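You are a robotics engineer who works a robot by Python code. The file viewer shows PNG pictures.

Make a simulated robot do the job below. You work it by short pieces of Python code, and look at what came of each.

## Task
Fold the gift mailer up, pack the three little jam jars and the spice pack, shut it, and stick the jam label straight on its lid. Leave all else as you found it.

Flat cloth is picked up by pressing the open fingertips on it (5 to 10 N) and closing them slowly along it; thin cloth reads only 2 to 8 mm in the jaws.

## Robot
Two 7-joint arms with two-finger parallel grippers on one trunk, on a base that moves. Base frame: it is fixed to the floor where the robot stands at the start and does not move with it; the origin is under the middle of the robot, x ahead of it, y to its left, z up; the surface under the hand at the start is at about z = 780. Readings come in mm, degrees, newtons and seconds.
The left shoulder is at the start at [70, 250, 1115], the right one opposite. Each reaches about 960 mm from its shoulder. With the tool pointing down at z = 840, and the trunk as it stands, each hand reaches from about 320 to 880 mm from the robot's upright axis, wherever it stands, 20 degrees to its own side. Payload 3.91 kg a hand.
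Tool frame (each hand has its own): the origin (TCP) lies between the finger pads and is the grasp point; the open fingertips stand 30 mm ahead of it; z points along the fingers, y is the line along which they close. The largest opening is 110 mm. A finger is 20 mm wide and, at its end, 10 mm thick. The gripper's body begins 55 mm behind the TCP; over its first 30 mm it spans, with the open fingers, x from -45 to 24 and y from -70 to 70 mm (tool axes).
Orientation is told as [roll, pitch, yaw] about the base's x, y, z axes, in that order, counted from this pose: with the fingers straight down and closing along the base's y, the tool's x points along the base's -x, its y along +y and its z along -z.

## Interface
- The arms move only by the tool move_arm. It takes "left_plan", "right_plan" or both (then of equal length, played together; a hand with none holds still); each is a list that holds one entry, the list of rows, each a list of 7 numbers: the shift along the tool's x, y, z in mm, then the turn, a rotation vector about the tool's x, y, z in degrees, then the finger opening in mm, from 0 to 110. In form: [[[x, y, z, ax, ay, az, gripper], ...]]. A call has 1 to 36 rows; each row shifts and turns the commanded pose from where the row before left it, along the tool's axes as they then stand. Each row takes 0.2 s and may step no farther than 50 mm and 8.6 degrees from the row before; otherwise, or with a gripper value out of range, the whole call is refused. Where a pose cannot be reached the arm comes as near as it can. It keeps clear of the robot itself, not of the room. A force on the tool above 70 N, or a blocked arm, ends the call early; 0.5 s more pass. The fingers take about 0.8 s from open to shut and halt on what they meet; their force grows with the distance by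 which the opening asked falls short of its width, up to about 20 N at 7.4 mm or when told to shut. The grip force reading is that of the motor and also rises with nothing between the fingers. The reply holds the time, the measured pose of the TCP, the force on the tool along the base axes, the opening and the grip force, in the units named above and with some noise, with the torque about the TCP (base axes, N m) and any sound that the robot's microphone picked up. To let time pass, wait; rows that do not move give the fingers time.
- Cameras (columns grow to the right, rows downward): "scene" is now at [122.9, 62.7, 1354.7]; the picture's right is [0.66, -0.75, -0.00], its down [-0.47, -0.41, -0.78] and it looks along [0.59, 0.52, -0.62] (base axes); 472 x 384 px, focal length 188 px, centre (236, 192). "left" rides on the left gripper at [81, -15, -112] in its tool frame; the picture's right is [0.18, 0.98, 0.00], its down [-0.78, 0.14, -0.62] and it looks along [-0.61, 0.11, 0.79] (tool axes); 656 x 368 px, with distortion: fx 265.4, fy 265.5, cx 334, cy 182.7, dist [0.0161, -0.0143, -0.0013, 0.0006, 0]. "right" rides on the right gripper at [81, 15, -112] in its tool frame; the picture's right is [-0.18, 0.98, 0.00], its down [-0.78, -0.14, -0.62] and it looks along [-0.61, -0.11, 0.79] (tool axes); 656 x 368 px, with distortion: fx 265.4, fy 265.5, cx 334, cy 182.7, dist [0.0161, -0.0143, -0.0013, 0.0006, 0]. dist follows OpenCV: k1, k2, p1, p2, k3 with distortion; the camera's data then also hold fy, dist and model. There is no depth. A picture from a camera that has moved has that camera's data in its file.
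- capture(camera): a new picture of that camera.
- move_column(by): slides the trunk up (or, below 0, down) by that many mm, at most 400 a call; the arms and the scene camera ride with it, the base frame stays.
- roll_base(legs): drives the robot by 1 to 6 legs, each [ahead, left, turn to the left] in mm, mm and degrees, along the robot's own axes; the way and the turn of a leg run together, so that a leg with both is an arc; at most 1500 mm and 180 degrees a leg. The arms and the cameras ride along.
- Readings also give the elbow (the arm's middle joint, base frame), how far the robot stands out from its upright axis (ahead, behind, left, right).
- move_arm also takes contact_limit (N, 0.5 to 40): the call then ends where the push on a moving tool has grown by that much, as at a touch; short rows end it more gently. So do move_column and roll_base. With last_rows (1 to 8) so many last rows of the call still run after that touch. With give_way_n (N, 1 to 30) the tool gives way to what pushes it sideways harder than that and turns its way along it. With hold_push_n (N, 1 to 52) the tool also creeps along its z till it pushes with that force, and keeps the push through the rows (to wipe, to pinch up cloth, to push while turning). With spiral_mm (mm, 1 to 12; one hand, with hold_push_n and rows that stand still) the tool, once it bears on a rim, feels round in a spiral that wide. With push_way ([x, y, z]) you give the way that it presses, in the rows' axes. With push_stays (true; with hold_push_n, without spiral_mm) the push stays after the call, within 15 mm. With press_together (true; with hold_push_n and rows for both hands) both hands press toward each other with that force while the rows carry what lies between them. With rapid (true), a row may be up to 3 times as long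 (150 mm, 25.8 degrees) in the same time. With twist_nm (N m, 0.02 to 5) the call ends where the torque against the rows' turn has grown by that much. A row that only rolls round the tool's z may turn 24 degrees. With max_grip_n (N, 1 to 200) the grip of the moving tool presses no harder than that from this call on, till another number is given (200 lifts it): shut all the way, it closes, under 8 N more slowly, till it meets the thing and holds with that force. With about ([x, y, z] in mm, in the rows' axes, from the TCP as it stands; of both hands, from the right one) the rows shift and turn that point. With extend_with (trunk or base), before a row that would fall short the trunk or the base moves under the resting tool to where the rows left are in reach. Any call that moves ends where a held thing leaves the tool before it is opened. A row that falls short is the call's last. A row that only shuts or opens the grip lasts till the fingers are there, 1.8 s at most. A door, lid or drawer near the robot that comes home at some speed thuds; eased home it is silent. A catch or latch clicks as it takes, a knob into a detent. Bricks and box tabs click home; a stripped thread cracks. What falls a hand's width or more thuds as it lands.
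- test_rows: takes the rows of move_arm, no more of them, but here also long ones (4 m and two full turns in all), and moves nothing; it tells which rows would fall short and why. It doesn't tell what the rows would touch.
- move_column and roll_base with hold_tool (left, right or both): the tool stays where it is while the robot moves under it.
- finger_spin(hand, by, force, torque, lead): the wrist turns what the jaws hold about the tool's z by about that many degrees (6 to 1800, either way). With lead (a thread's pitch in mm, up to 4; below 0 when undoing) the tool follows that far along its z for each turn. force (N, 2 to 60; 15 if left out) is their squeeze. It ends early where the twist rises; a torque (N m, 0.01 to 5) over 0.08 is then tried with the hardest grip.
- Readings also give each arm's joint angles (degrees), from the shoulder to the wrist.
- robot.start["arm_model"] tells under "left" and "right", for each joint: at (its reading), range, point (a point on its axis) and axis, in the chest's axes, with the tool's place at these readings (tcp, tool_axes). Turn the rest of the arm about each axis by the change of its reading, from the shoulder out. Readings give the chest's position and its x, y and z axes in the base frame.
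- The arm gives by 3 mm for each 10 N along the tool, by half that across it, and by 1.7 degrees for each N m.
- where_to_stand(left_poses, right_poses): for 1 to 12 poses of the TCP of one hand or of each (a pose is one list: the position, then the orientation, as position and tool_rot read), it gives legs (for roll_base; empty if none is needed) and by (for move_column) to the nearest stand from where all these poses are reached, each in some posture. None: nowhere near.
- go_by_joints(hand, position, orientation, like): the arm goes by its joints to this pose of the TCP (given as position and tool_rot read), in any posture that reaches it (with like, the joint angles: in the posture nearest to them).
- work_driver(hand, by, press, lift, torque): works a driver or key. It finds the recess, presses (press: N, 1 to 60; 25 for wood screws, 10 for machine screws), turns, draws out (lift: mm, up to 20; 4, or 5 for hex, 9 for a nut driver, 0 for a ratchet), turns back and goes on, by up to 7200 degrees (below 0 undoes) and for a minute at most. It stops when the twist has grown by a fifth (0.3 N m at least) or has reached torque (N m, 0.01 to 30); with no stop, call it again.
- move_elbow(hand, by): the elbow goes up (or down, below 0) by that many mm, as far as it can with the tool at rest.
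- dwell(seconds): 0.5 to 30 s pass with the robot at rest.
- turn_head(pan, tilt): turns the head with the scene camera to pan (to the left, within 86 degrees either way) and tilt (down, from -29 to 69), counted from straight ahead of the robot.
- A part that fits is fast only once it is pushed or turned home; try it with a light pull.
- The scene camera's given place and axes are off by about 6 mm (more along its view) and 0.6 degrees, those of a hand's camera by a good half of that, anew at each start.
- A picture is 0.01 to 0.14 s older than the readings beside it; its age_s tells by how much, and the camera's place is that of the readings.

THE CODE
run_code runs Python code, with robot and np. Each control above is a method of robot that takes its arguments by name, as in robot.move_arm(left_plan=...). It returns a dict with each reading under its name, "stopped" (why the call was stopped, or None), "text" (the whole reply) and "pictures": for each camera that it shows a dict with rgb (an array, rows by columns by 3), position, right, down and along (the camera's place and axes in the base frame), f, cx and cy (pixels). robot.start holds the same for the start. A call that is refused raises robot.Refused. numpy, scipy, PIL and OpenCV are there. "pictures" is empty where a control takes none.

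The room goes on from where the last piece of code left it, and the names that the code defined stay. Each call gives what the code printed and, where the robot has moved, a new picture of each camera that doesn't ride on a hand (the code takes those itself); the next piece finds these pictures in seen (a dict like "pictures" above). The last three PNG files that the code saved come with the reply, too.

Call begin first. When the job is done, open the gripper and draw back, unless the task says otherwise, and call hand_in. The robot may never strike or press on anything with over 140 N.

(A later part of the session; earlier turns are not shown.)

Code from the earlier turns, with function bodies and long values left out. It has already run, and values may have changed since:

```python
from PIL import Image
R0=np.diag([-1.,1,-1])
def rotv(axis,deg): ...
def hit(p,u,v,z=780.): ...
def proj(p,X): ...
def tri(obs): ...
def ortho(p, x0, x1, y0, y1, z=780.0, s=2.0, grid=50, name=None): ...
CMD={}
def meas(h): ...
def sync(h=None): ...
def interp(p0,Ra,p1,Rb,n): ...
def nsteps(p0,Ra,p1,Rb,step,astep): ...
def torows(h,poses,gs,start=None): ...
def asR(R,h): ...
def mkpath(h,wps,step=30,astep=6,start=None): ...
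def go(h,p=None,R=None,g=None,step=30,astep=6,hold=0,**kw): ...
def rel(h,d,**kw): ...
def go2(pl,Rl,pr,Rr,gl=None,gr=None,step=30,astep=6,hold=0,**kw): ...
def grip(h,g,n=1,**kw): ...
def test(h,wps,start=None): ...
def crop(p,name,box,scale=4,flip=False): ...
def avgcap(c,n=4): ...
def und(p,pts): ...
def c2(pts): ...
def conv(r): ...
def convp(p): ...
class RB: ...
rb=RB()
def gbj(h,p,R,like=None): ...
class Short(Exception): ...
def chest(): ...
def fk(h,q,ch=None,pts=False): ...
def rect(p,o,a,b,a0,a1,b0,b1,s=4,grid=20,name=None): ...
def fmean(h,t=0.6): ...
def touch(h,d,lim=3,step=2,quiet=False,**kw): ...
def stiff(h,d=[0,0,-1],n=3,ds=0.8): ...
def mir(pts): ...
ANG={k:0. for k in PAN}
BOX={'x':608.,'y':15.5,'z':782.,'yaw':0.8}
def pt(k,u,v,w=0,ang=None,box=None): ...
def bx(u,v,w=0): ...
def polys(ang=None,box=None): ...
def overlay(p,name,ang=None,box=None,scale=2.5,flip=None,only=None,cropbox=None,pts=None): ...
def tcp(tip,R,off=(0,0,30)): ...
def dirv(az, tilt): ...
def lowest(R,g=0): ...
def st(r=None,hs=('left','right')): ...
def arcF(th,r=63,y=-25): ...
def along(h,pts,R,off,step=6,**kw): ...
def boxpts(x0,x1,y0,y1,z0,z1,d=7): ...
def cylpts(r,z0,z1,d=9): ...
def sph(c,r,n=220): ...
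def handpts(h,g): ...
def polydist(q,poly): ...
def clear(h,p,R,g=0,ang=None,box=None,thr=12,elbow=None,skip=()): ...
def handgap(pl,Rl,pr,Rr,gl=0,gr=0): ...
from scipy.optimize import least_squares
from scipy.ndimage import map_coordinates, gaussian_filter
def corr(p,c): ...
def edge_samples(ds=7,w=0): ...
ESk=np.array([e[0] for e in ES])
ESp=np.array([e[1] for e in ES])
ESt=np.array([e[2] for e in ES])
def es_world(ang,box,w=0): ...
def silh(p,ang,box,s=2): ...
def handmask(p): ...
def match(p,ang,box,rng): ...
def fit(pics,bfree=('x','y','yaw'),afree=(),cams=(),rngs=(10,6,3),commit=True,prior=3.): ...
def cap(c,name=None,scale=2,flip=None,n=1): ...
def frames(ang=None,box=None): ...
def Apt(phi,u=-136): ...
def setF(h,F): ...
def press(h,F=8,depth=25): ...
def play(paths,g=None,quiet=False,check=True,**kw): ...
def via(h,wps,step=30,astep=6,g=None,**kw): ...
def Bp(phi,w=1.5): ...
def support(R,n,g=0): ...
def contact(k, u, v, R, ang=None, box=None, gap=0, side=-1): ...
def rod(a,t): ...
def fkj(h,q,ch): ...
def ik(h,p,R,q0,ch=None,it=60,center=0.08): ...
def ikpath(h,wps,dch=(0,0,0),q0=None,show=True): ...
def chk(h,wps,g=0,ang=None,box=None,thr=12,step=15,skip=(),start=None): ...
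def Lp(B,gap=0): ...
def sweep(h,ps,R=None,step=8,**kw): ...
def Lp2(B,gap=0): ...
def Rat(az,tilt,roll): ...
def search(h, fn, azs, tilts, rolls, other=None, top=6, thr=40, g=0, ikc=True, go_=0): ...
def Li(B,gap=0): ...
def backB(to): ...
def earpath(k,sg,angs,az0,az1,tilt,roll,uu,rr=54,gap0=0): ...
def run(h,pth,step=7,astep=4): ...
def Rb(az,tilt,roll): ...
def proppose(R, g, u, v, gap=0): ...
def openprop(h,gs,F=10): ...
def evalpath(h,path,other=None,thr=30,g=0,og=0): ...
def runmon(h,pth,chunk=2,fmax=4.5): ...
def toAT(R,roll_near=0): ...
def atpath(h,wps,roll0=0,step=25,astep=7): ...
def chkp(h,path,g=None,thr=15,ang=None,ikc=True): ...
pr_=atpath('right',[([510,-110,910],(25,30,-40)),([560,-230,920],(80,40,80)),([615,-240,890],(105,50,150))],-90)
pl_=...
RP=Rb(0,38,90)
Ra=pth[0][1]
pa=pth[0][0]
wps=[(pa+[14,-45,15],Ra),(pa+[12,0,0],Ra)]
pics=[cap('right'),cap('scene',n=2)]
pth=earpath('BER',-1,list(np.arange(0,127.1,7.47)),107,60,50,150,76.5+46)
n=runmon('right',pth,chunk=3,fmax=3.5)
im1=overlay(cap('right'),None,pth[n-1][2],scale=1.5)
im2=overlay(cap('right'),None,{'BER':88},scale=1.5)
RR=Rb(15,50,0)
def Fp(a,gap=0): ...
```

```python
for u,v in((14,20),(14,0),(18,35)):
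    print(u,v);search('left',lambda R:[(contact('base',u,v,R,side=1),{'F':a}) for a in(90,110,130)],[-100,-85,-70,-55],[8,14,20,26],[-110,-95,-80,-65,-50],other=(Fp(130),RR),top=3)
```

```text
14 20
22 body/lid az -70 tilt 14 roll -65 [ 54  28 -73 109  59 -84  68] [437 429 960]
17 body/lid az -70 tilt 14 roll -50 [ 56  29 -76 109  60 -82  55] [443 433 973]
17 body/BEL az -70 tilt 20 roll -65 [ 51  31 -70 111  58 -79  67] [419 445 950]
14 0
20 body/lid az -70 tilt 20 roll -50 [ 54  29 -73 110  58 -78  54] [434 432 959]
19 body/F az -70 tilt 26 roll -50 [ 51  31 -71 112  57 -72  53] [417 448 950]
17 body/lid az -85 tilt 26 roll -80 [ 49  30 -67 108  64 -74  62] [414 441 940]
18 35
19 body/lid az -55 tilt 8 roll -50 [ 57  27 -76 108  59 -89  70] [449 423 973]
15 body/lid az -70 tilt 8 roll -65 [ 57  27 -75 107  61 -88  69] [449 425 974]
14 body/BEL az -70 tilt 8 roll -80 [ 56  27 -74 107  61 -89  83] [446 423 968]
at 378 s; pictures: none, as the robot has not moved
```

```python
pr_=atpath('right',[(CMD['right'][0]+[-40,-30,50],None),([500,-200,920],(55,35,80)),([400,-110,880],(20,48,10)),(Fp(20,12)+[-25,0,-5],(15+BOX['yaw'],50,0))],150);chkp('right',pr_)
play({'right':pr_})
go('left',CMD['left'][0]+[0,0,5],step=2.5,quiet=True)
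go('left',CMD['left'][0]+[-22,0,22],step=8,quiet=True)
grip('left',0,quiet=True)
RH=Rat(-70,14,-65);pH=contact('base',14,20,RH,side=1)
pl_=atpath('left',[([520,50,880],(-10,25,40)),([530,50,870],(-50,18,-40)),(pH+[0,0,12],(-70,14,-65))],90);o=chkp('left',pl_)
```

```text
chk right {'hand': 87, 'f+/F': 7, 'f-/F': 6}
   ik worst 116.7 end [  45   30 -112  139  -19  -99   92] [ 385 -428  907] min elbow z 907
Traceback (most recent call last):
  File "code65", line 2, in <module>
    play({'right':pr_})
    ~~~~^^^^^^^^^^^^^^^
  File "code30", line 24, in play
    if 'every row is in reach' not in t: raise Short(t)
                                         ^^^^^^^^^^^^^^
Short: right hand would fall short: row 14, 15, 16, 17, 18, 19, 20, 21, 22, 24 (row 14: joint 4 at its end (1 is at the shoulder); short by 4.0 mm and 1.0 degrees; another posture of the arm reaches the last pose; with extend_with the robot looks for a place from which the rows are in reach)
at 378 s; pictures: scene
```

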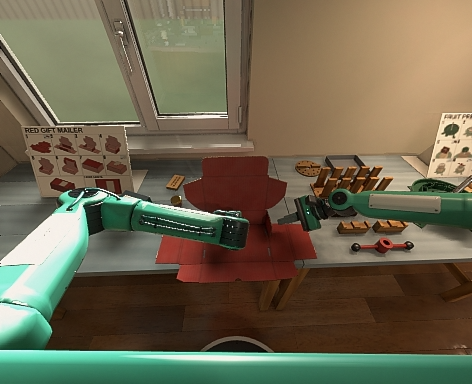

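```python
go('left',CMD['left'][0]+[0,0,5],step=2.5,quiet=True)
go('left',CMD['left'][0]+[-10,0,35],step=8,quiet=True)
grip('left',0,quiet=True);go('right',CMD['right'][0]+[-30,-30,40],quiet=True)
r=rb.roll_base(legs=[[-60,0,0]]);r=rb.move_column(by=40);sync();print(r['robot x, y, heading']);st()
pr_=atpath('right',[([480,-200,900],(55,35,80)),([400,-110,860],(20,48,10)),(Fp(20,12)+[-25,0,-5],(15+BOX['yaw'],50,0))],150);chkp('right',pr_)
RH=Rat(-70,14,-65);pH=contact('base',14,20,RH,side=1)
pl_=atpath('left',[([520,50,890],(-10,25,40)),([530,50,880],(-50,18,-40)),(pH+[0,0,12],(-70,14,-65))],90);o=chkp('left',pl_)
```

```text
[6.3, 8.0, 9.1]
L p=[526.9  25.3 908.9] rpy=[ 38.1   0.3 -87.9] F=[ 0.4  1.4 -0.1] op=0.0 g=14.6 J=[ 73  22 -97 118  32 -94  11] el=[ 443  390 1093]
R p=[ 524.3 -192.5  933.8] rpy=[ 31.1  41.9 -56.6] F=[ 0.5 -0.9  0.1] op=0.0 g=15.0 J=[  95   63 -120  114  132  -29   83] el=[ 276 -589 1212]
chk right {'hand': 83, 'f+/F': 5, 'f-/F': 3}
   ik worst 0.0 end [  48   33 -110  130  -15  -87   93] [ 332 -444  966] min elbow z 966
chk left {'hand': 156, 'f+/base': 12, 'f-/base': 14}
   ik worst 0.0 end [ 56  25 -74  96  61 -79  60] [ 389  411 1004] min elbow z 1002
at 385 s; pictures: scene
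```

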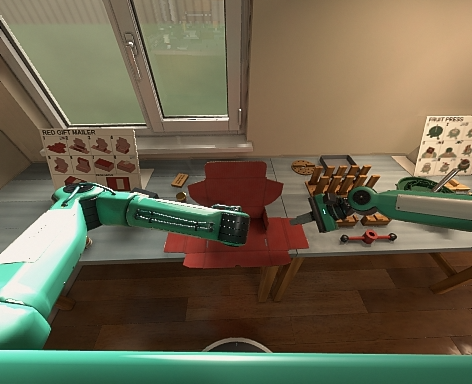

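```python
play({'left':pl_});press('left',F=18)
pr_=atpath('right',[([480,-200,900],(55,35,80)),([390,-110,860],(20,48,10)),(Fp(20,14)+[-45,0,0],(15+BOX['yaw'],50,0))],150);chkp('right',pr_)
play({'right':pr_})
pics=[cap('left'),cap('right'),cap('scene',n=2)];fit(pics,afree=('B','F'))
overlay(pics[0],'a.png',scale=1.5);overlay(pics[1],'b.png',scale=1.5)
```

```text
L p=[578.1  39.4 827.2] rpy=[-13.   -5.6  -4.2] F=[-0.6  0.2 -0.1] op=0.0 g=14.8 J=[ 51  24 -67  96  57 -83  58] el=[377 405 978]
STOPPED: stopped in row 8 (left hand): the force on the tool changed by as much as was asked; the c
surface z 782.0
hold left F [-1.3  1.2 17. ] p [577.4  39.3 812.9]
chk right {'hand': 149}
   ik worst 0.0 end [  45   32 -110  132  -17  -89   93] [ 323 -442  956] min elbow z 956
R p=[359.8 -44.7 798.6] rpy=[ -0.2 -50.1  17.3] F=[ 0.5 -0.2  0.1] op=0.0 g=15.2 J=[  60   26 -125  132  -12  -93  108] el=[ 393 -400 1014]
fit n [15, 156, 229] med 0.58 {'x': np.float64(569.1), 'y': np.float64(13.3), 'yaw': np.float64(2.2)} {'B': (np.float64(87.9), 4), 'F': (np.float64(18.7), 66)} {}
at 398 s; pictures: scene, a.png, b.png
```

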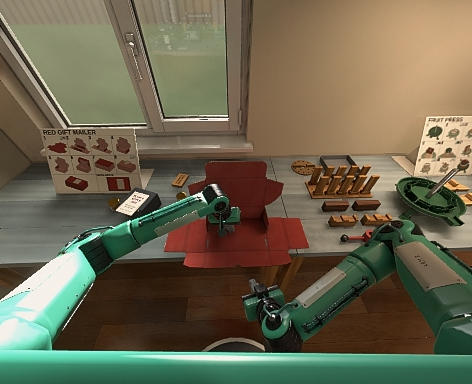

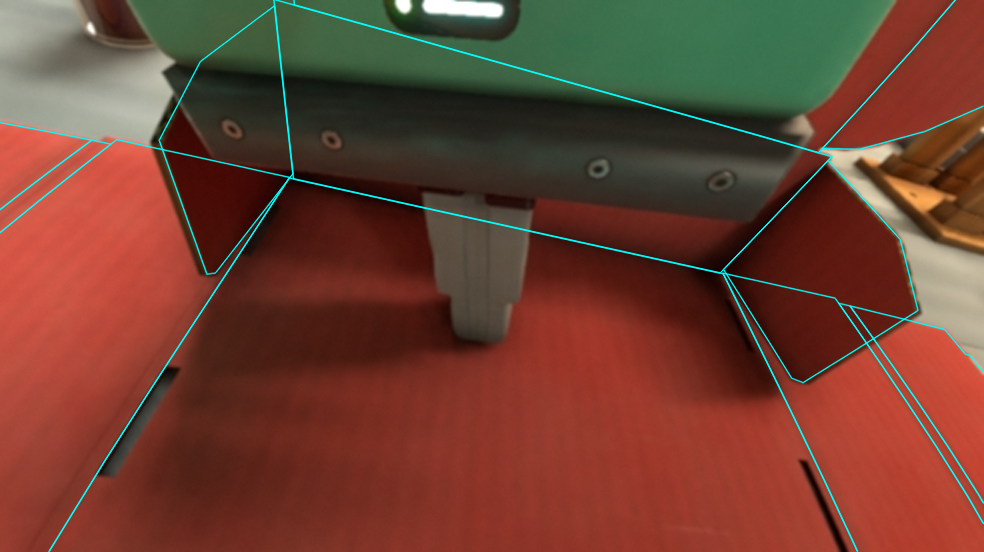

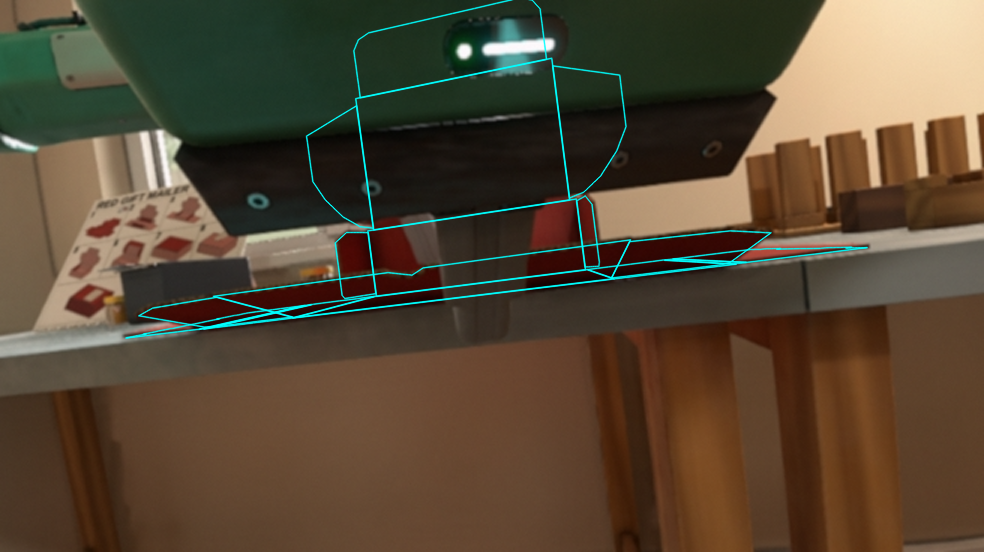

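```python
sweep('right',[Fp(5)+[-30,0,0],Fp(5)],step=10)
sweep('right',[Fp(a) for a in np.arange(10,91,5)],step=7);print(fmean('right',1),fmean('left'))
sweep('right',[Fp(a) for a in np.arange(95,128,4)],step=6);print(fmean('right',1.5),fmean('left'))
p=cap('left');im1=overlay(p,None,{'F':123},scale=1.5)
sweep('right',[Fp(a) for a in np.arange(123,70,-5)]+[Fp(70,12)],step=7)
ANG['F']=87
pics=[cap('left'),cap('right'),cap('scene',n=2)];fit(pics,bfree=(),afree=('F',))
im2=overlay(pics[0],None,scale=1.5);Image.fromarray(np.vstack([im1,im2])).save('a.png');overlay(pics[1],'b.png',scale=1.5);overlay(pics[2],'c.png',scale=5,cropbox=(140,140,340,290))
```

```text
(array([-3.1,  0.6, -3.6]), array([461.9, -42.9, 863.5])) (array([ 1. , -1.7, 15.2]), array([578.4,  39.9, 813.5]))
(array([-4.1, -0.4, -0.1]), array([503.5, -39.8, 854.5])) (array([ 2. , -1.5, 14.8]), array([578.6,  39.9, 813.5]))
fit n [10, 99, 233] med 0.5 {} {'F': (np.float64(84.7), 35)} {}
at 413 s; pictures: scene, a.png, b.png, c.png
```

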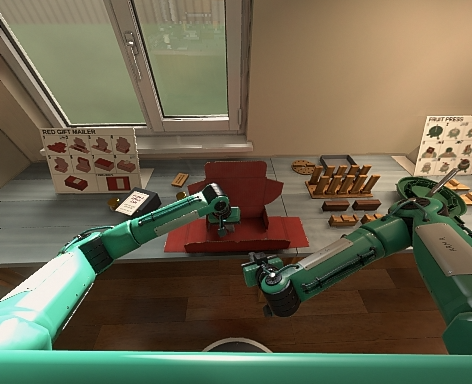

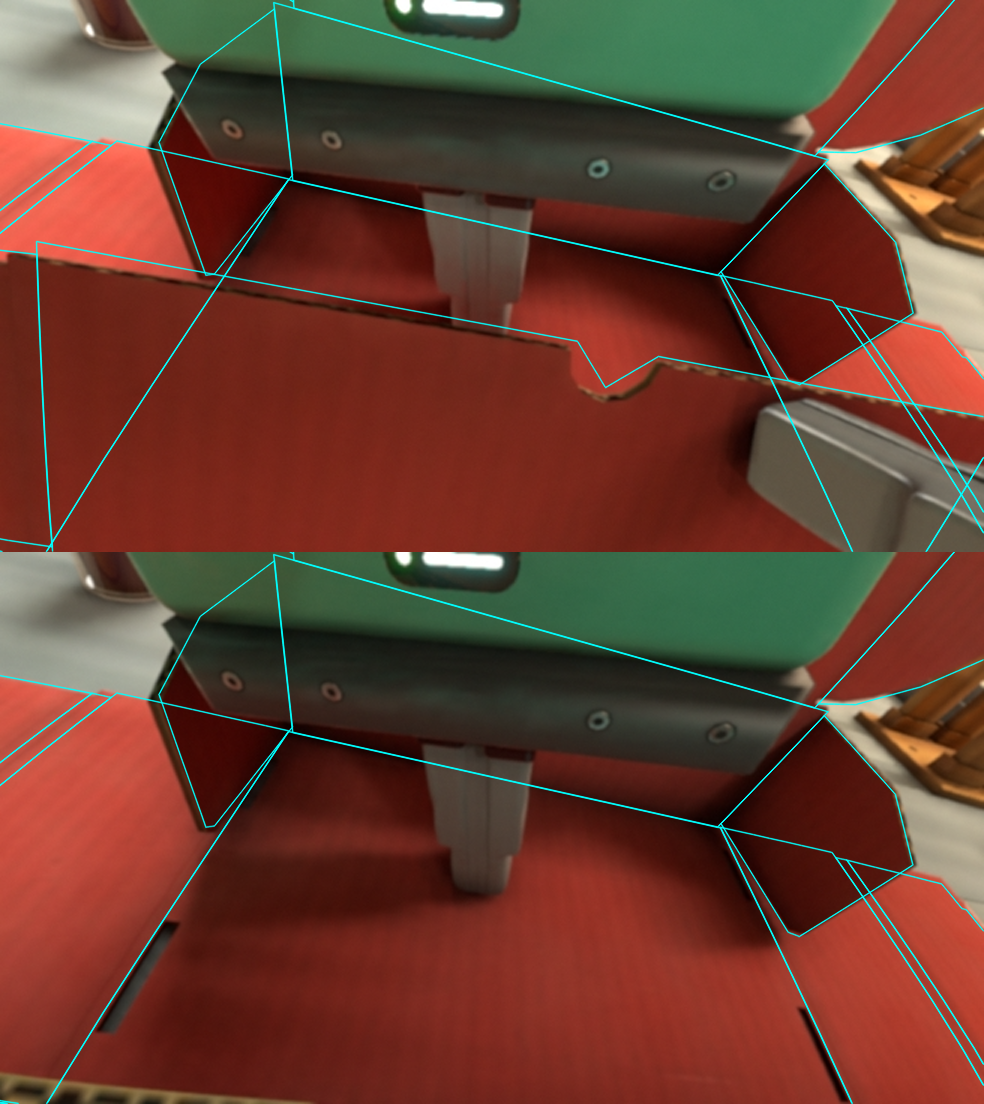

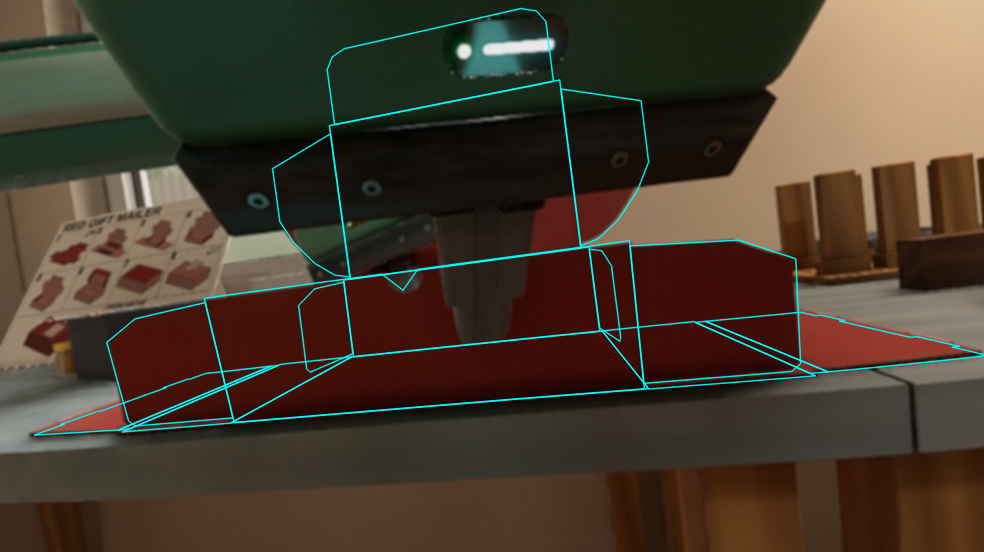

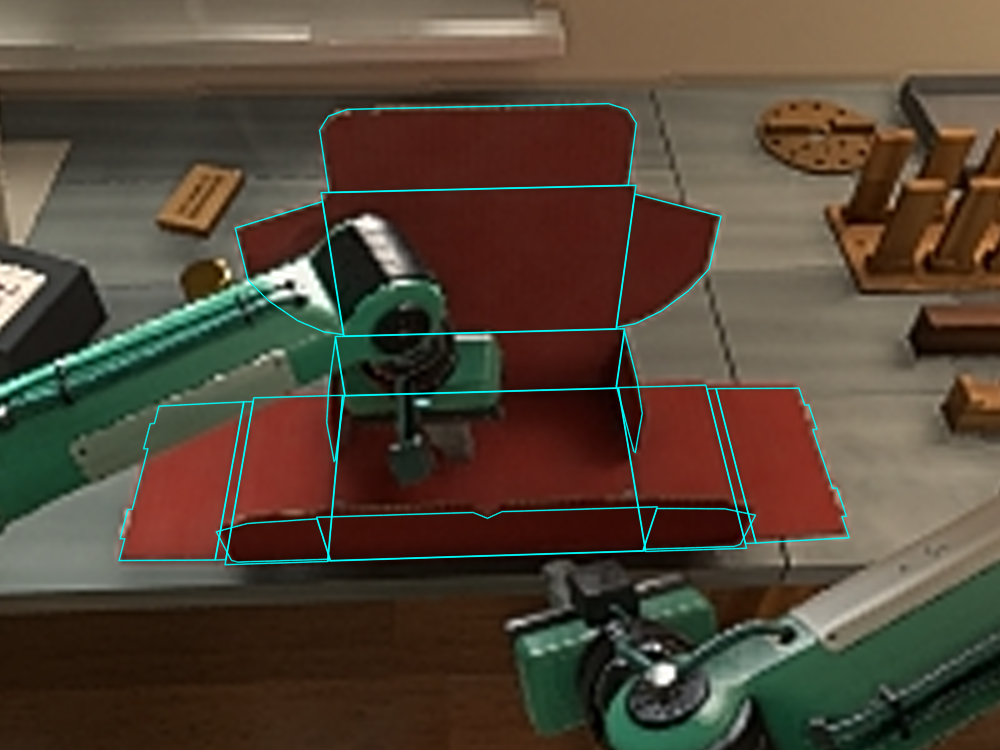

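```python
ims=[overlay(pics[0],None,{'F':a},scale=3,only=['F'],cropbox=(0,300,330,368)) for a in(86,89,92)]
Image.fromarray(np.vstack(ims)).save('a.png')
ims=[overlay(pics[2],None,{'F':a},scale=6,only=['F','FEL','FER'],cropbox=(170,225,310,265)) for a in(86,89,92)]
Image.fromarray(np.vstack(ims)).save('b.png')
```

```text
at 413 s; pictures: a.png, b.png
```

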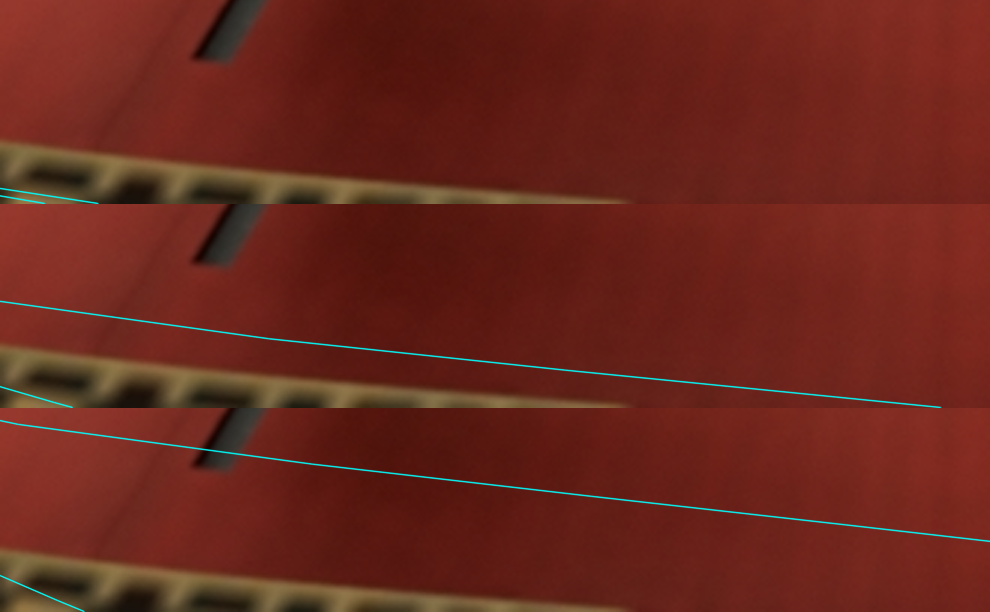

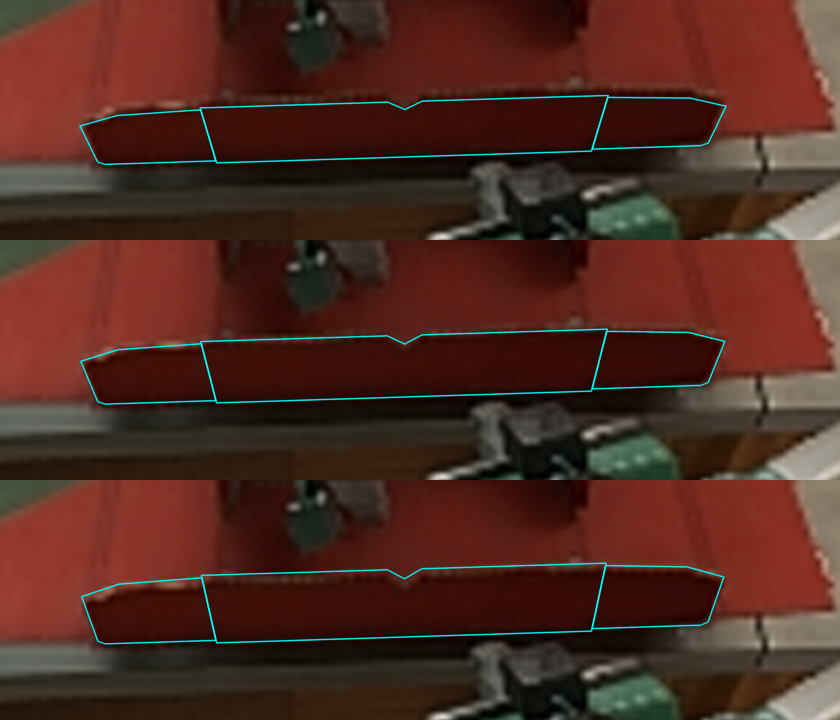

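```python
sweep('right',[Fp(a) for a in np.arange(80,132.1,4)],step=6);print(fmean('right',1.5),fmean('left'))
sweep('right',[Fp(a) for a in np.arange(128,70,-5)]+[Fp(70,12)],step=7)
ANG['F']=92
p=cap('left');ims=[overlay(p,None,{'F':a},scale=3,only=['F'],cropbox=(0,280,330,368)) for a in(89,92,95)]
Image.fromarray(np.vstack(ims)).save('a.png')
def fpose(tl,v,gap=0,u=-68.5):
    R=Rb(0,tl,0) if tl>0.01 else rotv([0,0,1],BOX['yaw'])@R0
    return bx(u,v,1.2+gap)-R@np.array([10,0,30]),R
for tl,F_ in((0,93),(15,81)): print(clear('left',*fpose(tl,25),0,{'F':F_},thr=20))
def fearpath(k,sg,angs,hh=24,tilt=50,roll=150,az0=62,az1=105,rr=54,F=81):
    out=[]
    for a in angs:
        R=Rb(-sg*np.interp(a,[0,120],[az0,az1]),tilt,-sg*roll)
        out.append((contact(k,-76.5-hh,sg*(117.5+rr),R,{k:a,'F':F}),R,{k:a,'F':F}))
    return out
for tl,ro in((50,150),(45,180),(40,180),(45,120),(40,0),(35,0)):
    print(tl,ro,evalpath('right',fearpath('FER',-1,range(0,130,16),26,tl,ro),fpose(15,25),thr=22))
```

```text
(array([-3.7,  0.7,  0.5]), array([507.8, -39.4, 850.4])) (array([ 2.5, -2.1, 14.6]), array([578.6,  40. , 813.5]))
{'f+/base': 0, 'f+/F': 2, 'f+/table': 3, 'f-/base': 0, 'f-/F': 2, 'f-/table': 3, 'body/F': 9}
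{'f+/base': 0, 'f+/F': -1, 'f+/table': 3, 'f-/base': 0, 'f-/F': -1, 'f-/table': 3, 'body/F': 7}
50 150 {'f+/FER': 0, 'f+/SR': 18, 'f+/table': 19, 'f-/FER': 0, 'f-/SR': 16, 'f-/table': 15, 'hand': 73, 'f+/BER': 10, 'f-/base': 21}
45 180 {'f+/FER': 0, 'f+/SR': 17, 'f+/table': 18, 'f-/FER': 0, 'f-/table': 18, 'hand': 78, 'f+/PR': 21, 'f-/SR': 18, 'f+/BER': 13}
40 180 {'f+/FER': 0, 'f+/SR': 18, 'f+/table': 19, 'f-/FER': 0, 'f-/table': 19, 'hand': 78, 'f+/PR': 21, 'f-/SR': 19, 'f+/BER': 12}
45 120 {'f+/FER': 0, 'f+/SR': 21, 'f+/table': 22, 'f-/FER': 3, 'f-/SR': 15, 'f-/table': 16, 'hand': 74, 'f-/PR': 20, 'f+/BER': 12, 'f-/BER': 18}
40 0 {'f+/FER': 0, 'f+/table': 19, 'f-/FER': 0, 'f-/SR': 18, 'f-/table': 19, 'hand': 78, 'f+/SR': 19, 'f-/PR': 21, 'f-/BER': 12}
35 0 {'f+/FER': 0, 'f+/table': 20, 'f-/FER': -1, 'f-/SR': 18, 'f-/table': 20, 'hand': 78, 'f+/SR': 19, 'f-/PR': 21, 'f-/BER': 13}
at 422 s; pictures: scene, a.png
```

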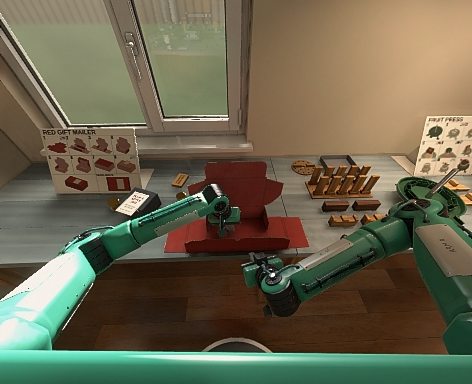

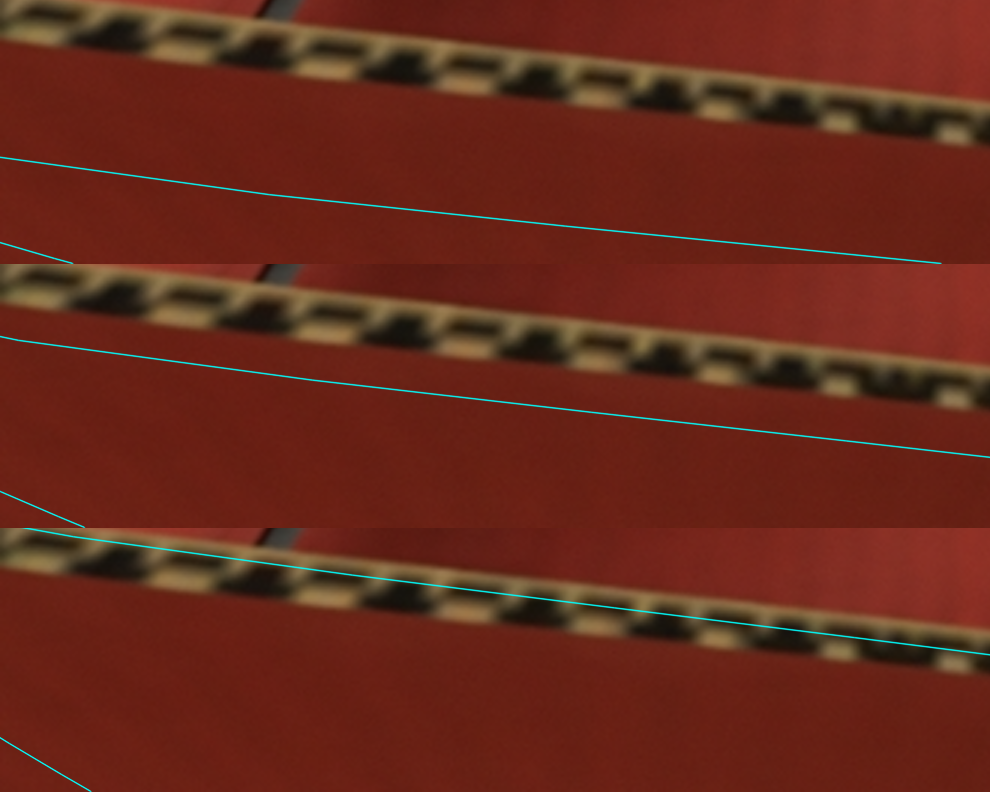

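```python
ANG['F']=94.5
pth=fearpath('FER',-1,list(np.arange(0,127.1,7.47)),30,38,0);pa,Ra=pth[0][:2]
go('right',pa+[-30,-10,8],Ra,step=20)
rel('left',[0,0,16],quiet=True,step=8)
p0,R0_=fpose(0,25,10,u=-65.5);chk('left',[(p0,R0_)],thr=12)
go('left',p0,R0_,step=10,quiet=True);press('left',F=10)
def tiltabout(h,off,axis,deg,n):
    p,R=CMD[h];c=p+R@np.array(off,float);return play({h:[(c+rotv(axis,deg*i/n)@(p-c),rotv(axis,deg*i/n)@R) for i in range(1,n+1)]},quiet=True,check=False)
ey=rotv([0,0,1],BOX['yaw'])@np.array([0,1.,0])
for i in range(2): tiltabout('left',(10,0,30),ey,-8.5,4);print(fmean('left'))
setF('left',11);ANG['F']=81
pics=[cap('left'),cap('right'),cap('scene',n=2)];fit(pics[1:],afree=('F',))
overlay(pics[1],'a.png',scale=1.5);overlay(pics[2],'c.png',scale=5,cropbox=(140,140,340,290))
```

```text
R p=[ 442.2 -189.2  844. ] rpy=[  0.1 -37.9  63.9] F=[ 0.   0.1 -0.2] op=0.0 g=14.9 J=[  98   58 -141  128   36  -18   36] el=[ 303 -574 1220]
chk left {'f+/base': 6, 'f+/table': 10, 'f-/base': 8, 'f-/table': 12, 'f+/F': 3, 'f-/F': 3}
STOPPED: stopped in row 6 (left hand): the force on the tool changed by as much as was asked; the c
surface z 782.6
hold left F [-0.3  0.7  8.8] p [513.   35.3 812.4]
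(array([-3.1,  3.5, 10.3]), array([508.9,  34.7, 813.3]))
(array([-1. ,  0.8,  9.2]), array([504.4,  36.2, 813.7]))
hold left F [-0.4  1.  10.3] p [504.4  36.2 813.7]
fit n [134, 220] med 0.36 {'x': np.float64(570.3), 'y': np.float64(13.3), 'yaw': np.float64(2.6)} {'F': (np.float64(77.3), 36)} {}
at 436 s; pictures: scene, a.png, c.png
```

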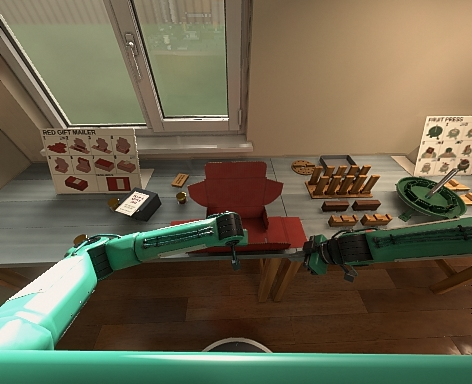

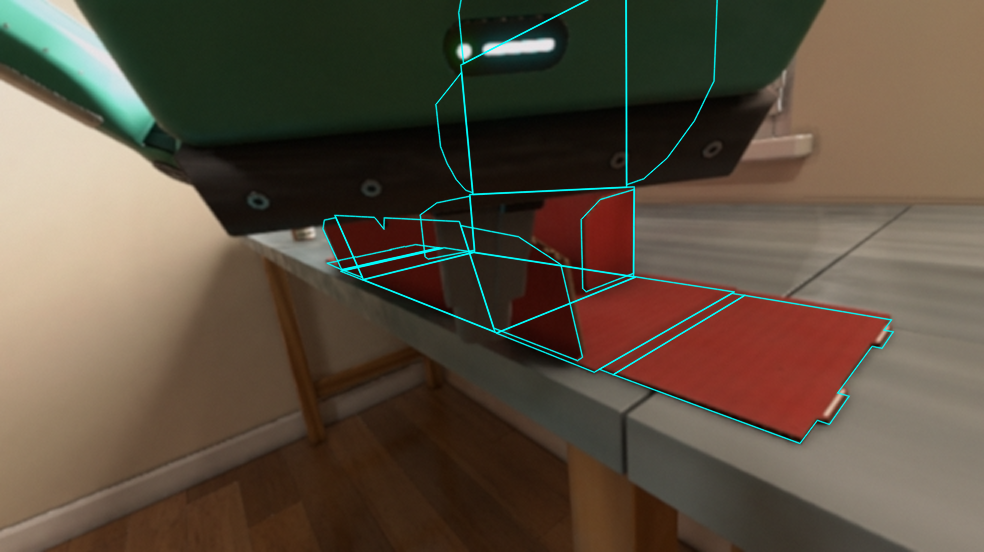

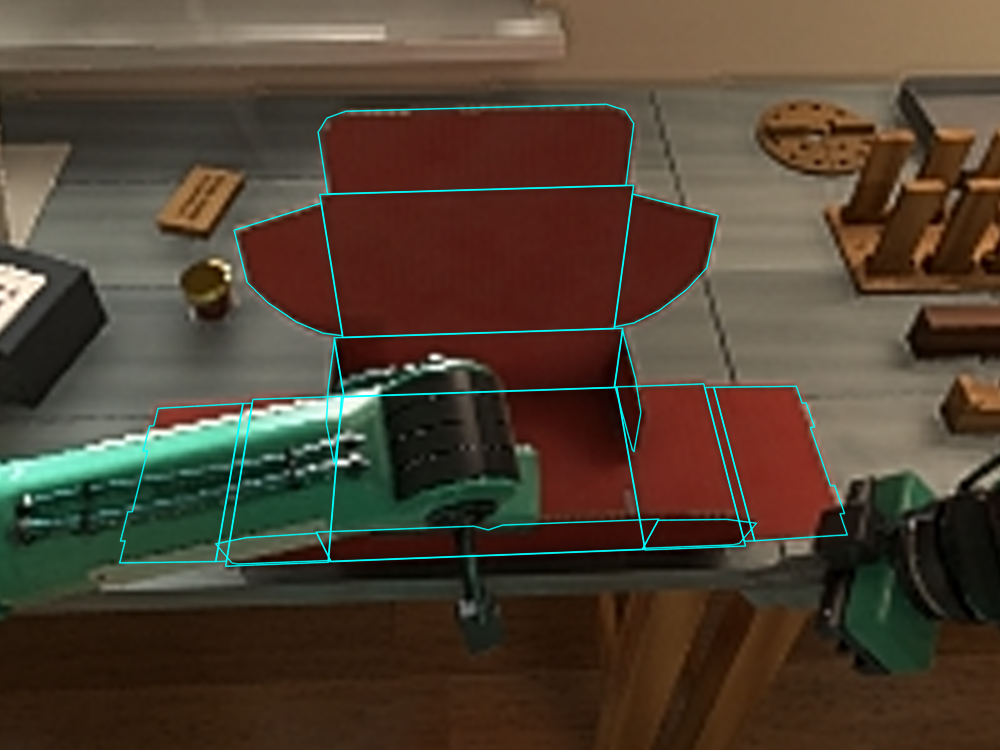

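```python
ANG['F']=80
pth=fearpath('FER',-1,list(np.arange(0,127.1,7.47)),32,38,0,az0=62,az1=100,F=80);print(evalpath('right',pth,meas('left'),thr=15))
go('right',pth[0][0]+[-10,0,0],pth[0][1],step=10,quiet=True)
n=runmon('right',pth,chunk=3,fmax=3.5);st()
im1=overlay(cap('right'),None,pth[n-1][2],scale=1.5)
if n==len(pth): run('right',pth[8:][::-1])
im2=overlay(cap('right'),None,{'FER':88},scale=1.5);Image.fromarray(np.vstack([im1,im2])).save('a.png')
overlay(cap('scene',n=2),'c.png',{'FER':88},scale=6,cropbox=(170,180,320,280))
```

```text
{'f+/FER': 0, 'f-/FER': 0, 'hand': 74}
{'FER': np.float64(14.94), 'F': 80} [-0.5  0.1 -0.2] 0.6
{'FER': np.float64(37.35), 'F': 80} [-0.7 -0.6 -0.2] 1.0
{'FER': np.float64(59.76), 'F': 80} [ 0.  -0.9 -0.8] 1.2
{'FER': np.float64(82.17), 'F': 80} [-0.  -1.2  0.1] 1.2
{'FER': np.float64(104.58), 'F': 80} [-0.9 -0.5 -0.6] 1.2
{'FER': np.float64(126.99), 'F': 80} [ 0.1 -1.2 -0.8] 1.4
L p=[504.3  34.8 815.1] rpy=[  0.2 -17.4   2. ] F=[ 1.4  1.5 12.4] op=0.0 g=14.6 J=[ 49  22 -78 109  36 -94  81] el=[370 395 966]
R p=[ 546.5 -102.   848.7] rpy=[  0.4 -38.  101.8] F=[ 1.7 -0.8 -1.2] op=0.0 g=15.2 J=[  82   42 -112   99  118  -42  -66] el=[ 388 -495 1162]
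at 451 s; pictures: scene, a.png, c.png
```

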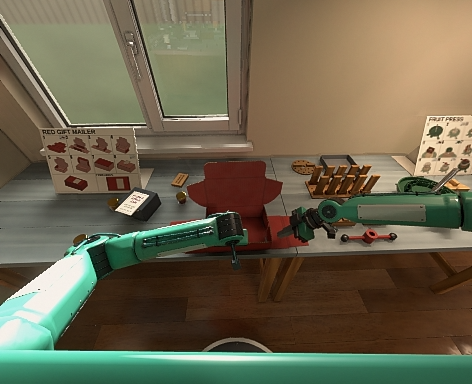

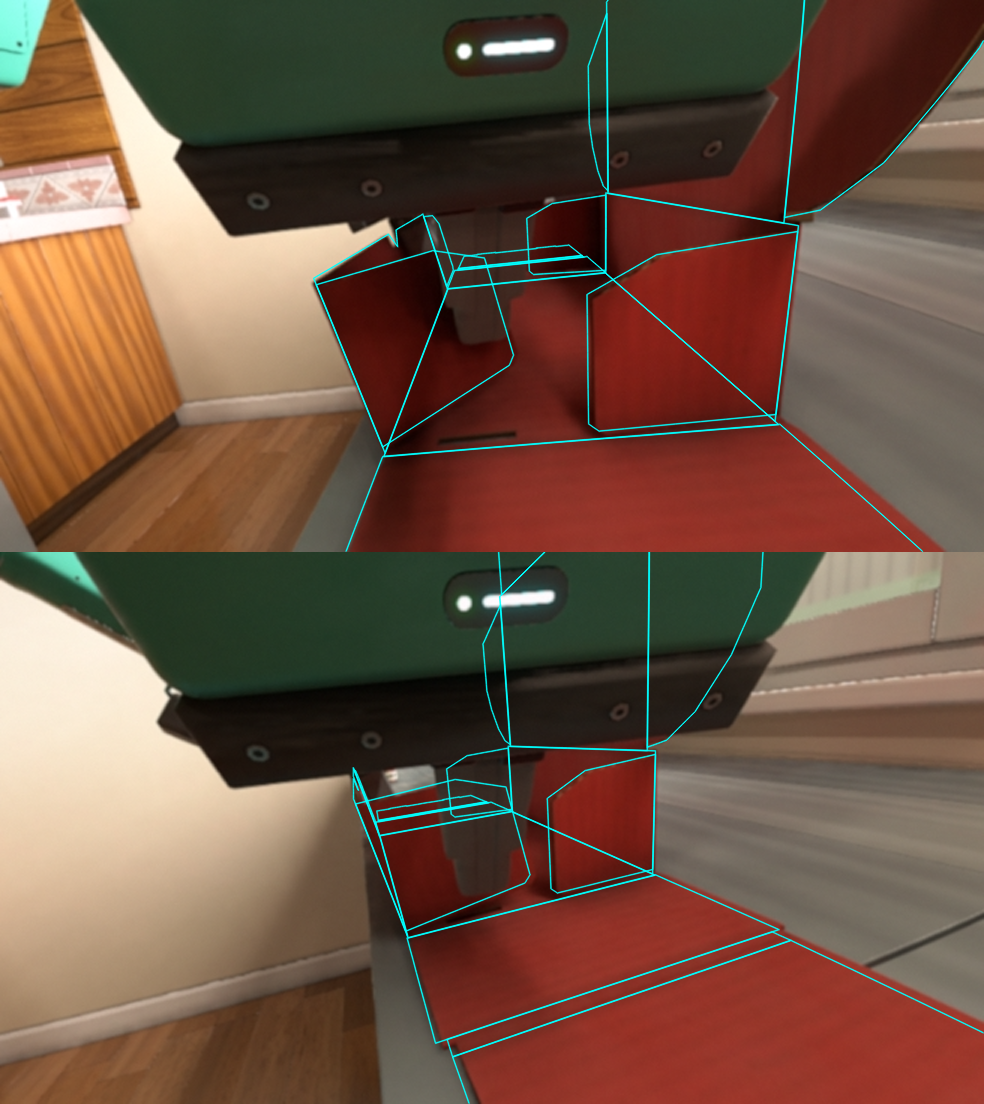

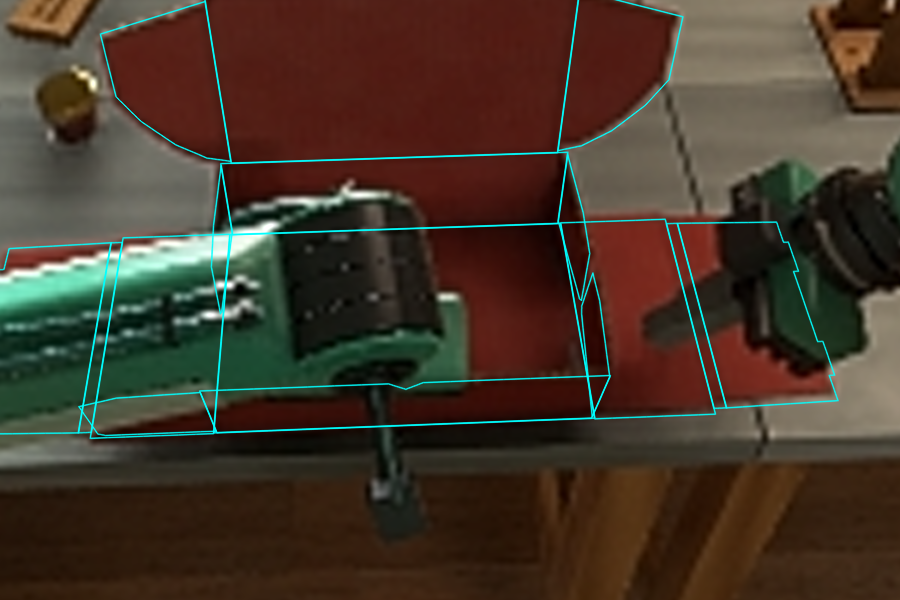

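```python
ANG['FER']=90
go('right',CMD['right'][0]+[0,-30,70],quiet=True)
setF('left',4);tiltabout('left',(10,0,30),ey,15,6)
rel('left',[4,0,10],quiet=True,step=5);rel('left',[8,0,85],quiet=True,step=15)
ANG['F']=88
pth=fearpath('FEL',1,list(np.arange(0,126.1,7.41)),32,38,0,az0=62,az1=100,F=80);pa,Ra=pth[0][:2]
pl_=mkpath('left',[([440,170,920],Rb(-40,25,0)),(pa+[-30,10,8],Ra)],20);chkp('left',pl_);play({'left':pl_})
p0,R0_=fpose(0,-25,10,u=-65.5)
pr_=mkpath('right',[([520,-110,930],Rb(50,15,0)),(p0+[8,0,90],R0_)],20);chkp('right',pr_);play({'right':pr_})
pics=[cap('left'),cap('right'),cap('scene',n=2)];fit(pics,afree=('F',))
overlay(pics[1],'a.png',scale=2)
```

```text
hold left F [0.  0.4 4.9] p [504.2  34.9 815.2]
chk left {'hand': 174}
   ik worst 0.0 end [ 49  69 -86 131  48 -37  11] [ 206  622 1107] min elbow z 1040
L p=[426.4 205.5 844.2] rpy=[  0.2 -38.2 -58.9] F=[ 0.6  0.6 -0.1] op=0.0 g=14.8 J=[ 43  68 -80 130  48 -38  10] el=[ 198  624 1092]
chk right {'hand': 189}
   ik worst 0.0 end [  89   21 -105  104   85  -76   81] [ 462 -370 1200] min elbow z 1200
R p=[523.6 -12.2 915.9] rpy=[-0.2  0.   2.3] F=[-0.3 -1.  -0.1] op=0.0 g=15.1 J=[ 101   17 -118  104   95  -64   81] el=[ 463 -344 1267]
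fit n [166, 167, 244] med 0.54 {'x': np.float64(567.4), 'y': np.float64(14.7), 'yaw': np.float64(4.0)} {'F': (np.float64(84.7), 109)} {}
at 465 s; pictures: scene, a.png
```

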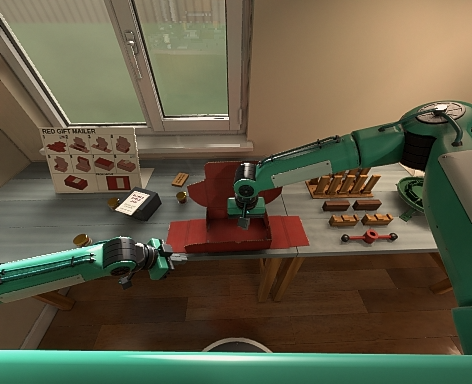

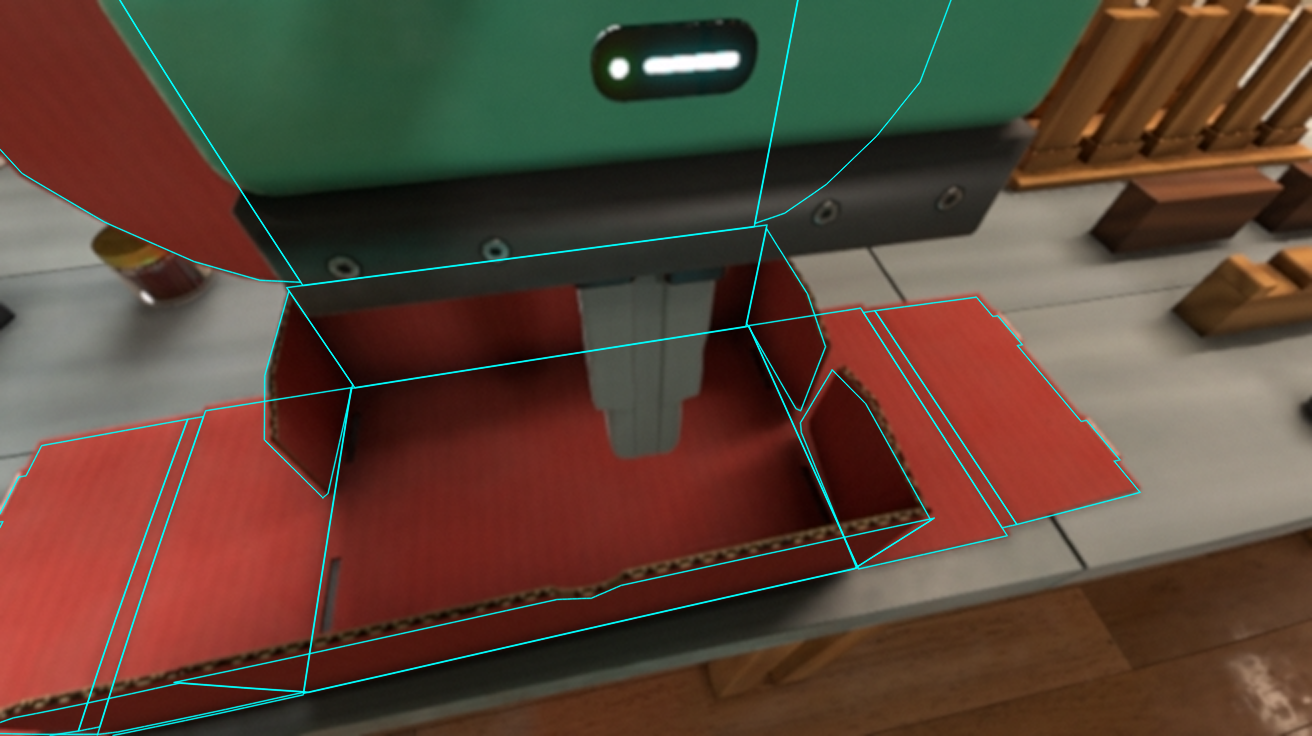

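```python
BOX['z']=781.5
def es_world(ang,box,cam=None):
    Fm=frames(ang,box);X=np.zeros_like(ESp);T=np.zeros_like(ESp)
    for k,(R,t) in Fm.items():
        m=ESk==k;c=np.mean(ESp[m],0)@R.T+t
        w=0 if cam is None else 1.5*np.sign((cam-c)@R[:,2])
        X[m]=(ESp[m]+[0,0,w])@R.T+t;T[m]=ESt[m]@R.T
    return X,T
def match(p,ang,box,rng):
    X,T=es_world(ang,box,p['position']);uv=proj(p,X);d=proj(p,X+T)-uv;d/=np.linalg.norm(d,axis=1,keepdims=True)+1e-9;n=np.column_stack([-d[:,1],d[:,0]])
    m=silh(p,ang,box);H,Wd=p['rgb'].shape[:2]
    ok=(uv[:,0]>4)&(uv[:,0]<Wd-5)&(uv[:,1]>4)&(uv[:,1]<H-5)
    sm=lambda img,q,o=0:map_coordinates(img,[q[...,1],q[...,0]],order=o,mode='nearest')
    uv0=proj(p,es_world(ang,box)[0])
    a=sm(m,(uv0+2.5*n+.5)*2-.5);b=sm(m,(uv0-2.5*n+.5)*2-.5);ok&=a!=b;n[a>b]*=-1
    hm=handmask(p);ok&=sm(hm,uv)==0
    rgb=p['rgb'].astype(float);red=(rgb[...,0]-rgb[...,1])/(rgb[...,0]+rgb[...,1]+15);sig=gaussian_filter(rgb[...,0]-1.5*rgb[...,1],0.5)
    ts=np.arange(-rng,rng+.01,.25);idx=[];tg=[]
    for i in np.where(ok)[0]:
        q=uv[i]+ts[:,None]*n[i];gr=sm(sig,q-.75*n[i],1)-sm(sig,q+.75*n[i],1)
        good=(sm(red,q-2.5*n[i],1)>0.35)&(sm(red,q+2.5*n[i],1)<0.33)&(sm(hm,q+2*n[i])==0)
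        gr=np.where(good,gr,0);j=gr.argmax()
        if gr[j]>10 and 0<j<len(ts)-1: idx.append(i);tg.append(q[j])
    idx=np.array(idx,int);return idx,np.array(tg).reshape(-1,2),n[idx]
def fit(pics,bfree=('x','y','yaw'),afree=(),rngs=(10,6,3),commit=True):
    ang=dict(ANG);box=dict(BOX)
    x0=np.array([box[k] for k in bfree]+[ang[k] for k in afree],float);x=x0.copy()
    def un(x):
        b=dict(box);a=dict(ang);b.update(zip(bfree,x));a.update(zip(afree,x[len(bfree):]));return a,b
    for rng in rngs:
        a,b=un(x);M=[match(p,a,b,rng*(0.5 if p['cam']=='scene' else 1)+0.5) for p in pics]
        def res(x):
            a,b=un(x);out=[]
            for p,(i,t,n) in zip(pics,M):
                if len(i):
                    X=es_world(a,b,p['position'])[0][i];dist=np.linalg.norm(X-p['position'],axis=1)
                    out.append(((proj(p,X)-t)*n).sum(1)*np.minimum(1,dist/300))
            return np.concatenate(out+[(x-x0)*0.03])
        x=least_squares(res,x,loss='cauchy',f_scale=0.8 if rng<=4 else 2).x
    a,b=un(x);r=res(x)[:-len(x)]
    cnt={k:int(sum((ESk[m[0]]==k).sum() for m in M)) for k in afree}
    print('fit n',[len(m[0]) for m in M],'med',np.median(np.abs(r)).round(2),{k:round(float(b[k]),1) for k in bfree},{k:(round(float(a[k]),1),cnt[k]) for k in afree})
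    if commit: ANG.update({k:float(v) for k,v in a.items()});BOX.update({k:float(v) for k,v in b.items()})
    return a,b
fit(pics,afree=('F','B'))
ey=rotv([0,0,1],BOX['yaw'])@np.array([0,1.,0])
p0,R0_=fpose(0,-25,10,u=-65.5);go('right',p0,R0_,step=12,quiet=True);press('right',F=10)
for i in range(2): tiltabout('right',(10,0,30),ey,-8.2,4)
setF('right',11);ANG['F']=80
pics=[cap('left'),cap('scene',n=2)];fit(pics,afree=('F',))
pth=fearpath('FEL',1,list(np.arange(0,125.1,7.35)),32,38,0,az0=62,az1=100,F=80);print(evalpath('left',pth,meas('right'),thr=15))
go('left',pth[0][0]+[-10,0,0],pth[0][1],step=10,quiet=True)
n=runmon('left',pth,chunk=3,fmax=3.5);st()
if n==len(pth): run('left',pth[8:][::-1])
overlay(cap('left'),'a.png',{'FEL':88},scale=1.5)
overlay(cap('scene',n=2),'c.png',{'FEL':88},scale=6,cropbox=(160,180,320,280))
```

```text
fit n [164, 168, 243] med 0.68 {'x': 568.1, 'y': 15.1, 'yaw': 3.9} {'F': (85.0, 110), 'B': (88.0, 18)}
STOPPED: stopped in row 6 (right hand): the force on the tool changed by as much as was asked; the 
surface z 782.7
hold right F [-1.6 -3.5  9.6] p [513.7 -13.9 812.5]
hold right F [ 1.5 -2.7  9.9] p [506.  -15.  814.1]
fit n [157, 232] med 0.61 {'x': 567.8, 'y': 15.7, 'yaw': 3.7} {'F': (78.4, 57)}
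{'f+/FEL': 0, 'f-/FEL': 0, 'hand': 76}
{'FEL': np.float64(14.7), 'F': 80} [-0.8 -0.2 -0. ] 0.9
{'FEL': np.float64(36.75), 'F': 80} [-1.3 -0.5 -0. ] 1.4
{'FEL': np.float64(58.8), 'F': 80} [-0.2  0.9 -0.6] 1.2
{'FEL': np.float64(80.85), 'F': 80} [-0.4  0.9  0.2] 1.0
{'FEL': np.float64(102.89999999999999), 'F': 80} [ 0.4  0.6 -0.1] 0.7
{'FEL': np.float64(124.94999999999999), 'F': 80} [-0.4  1.3 -0.6] 1.5
L p=[532.5 129.2 845.6] rpy=[  0.  -38.3 -95.9] F=[-0.3  1.1 -0.3] op=0.0 g=14.9 J=[ 59  47 -81 104  95 -53 -51] el=[ 324  544 1065]
R p=[505.8 -14.7 814.1] rpy=[ -0.2 -16.3   3.7] F=[ 1.8 -2.4  9.3] op=0.0 g=15.1 J=[  92   14 -127  109   59  -58  106] el=[ 475 -317 1216]
at 490 s; pictures: scene, a.png, c.png
```

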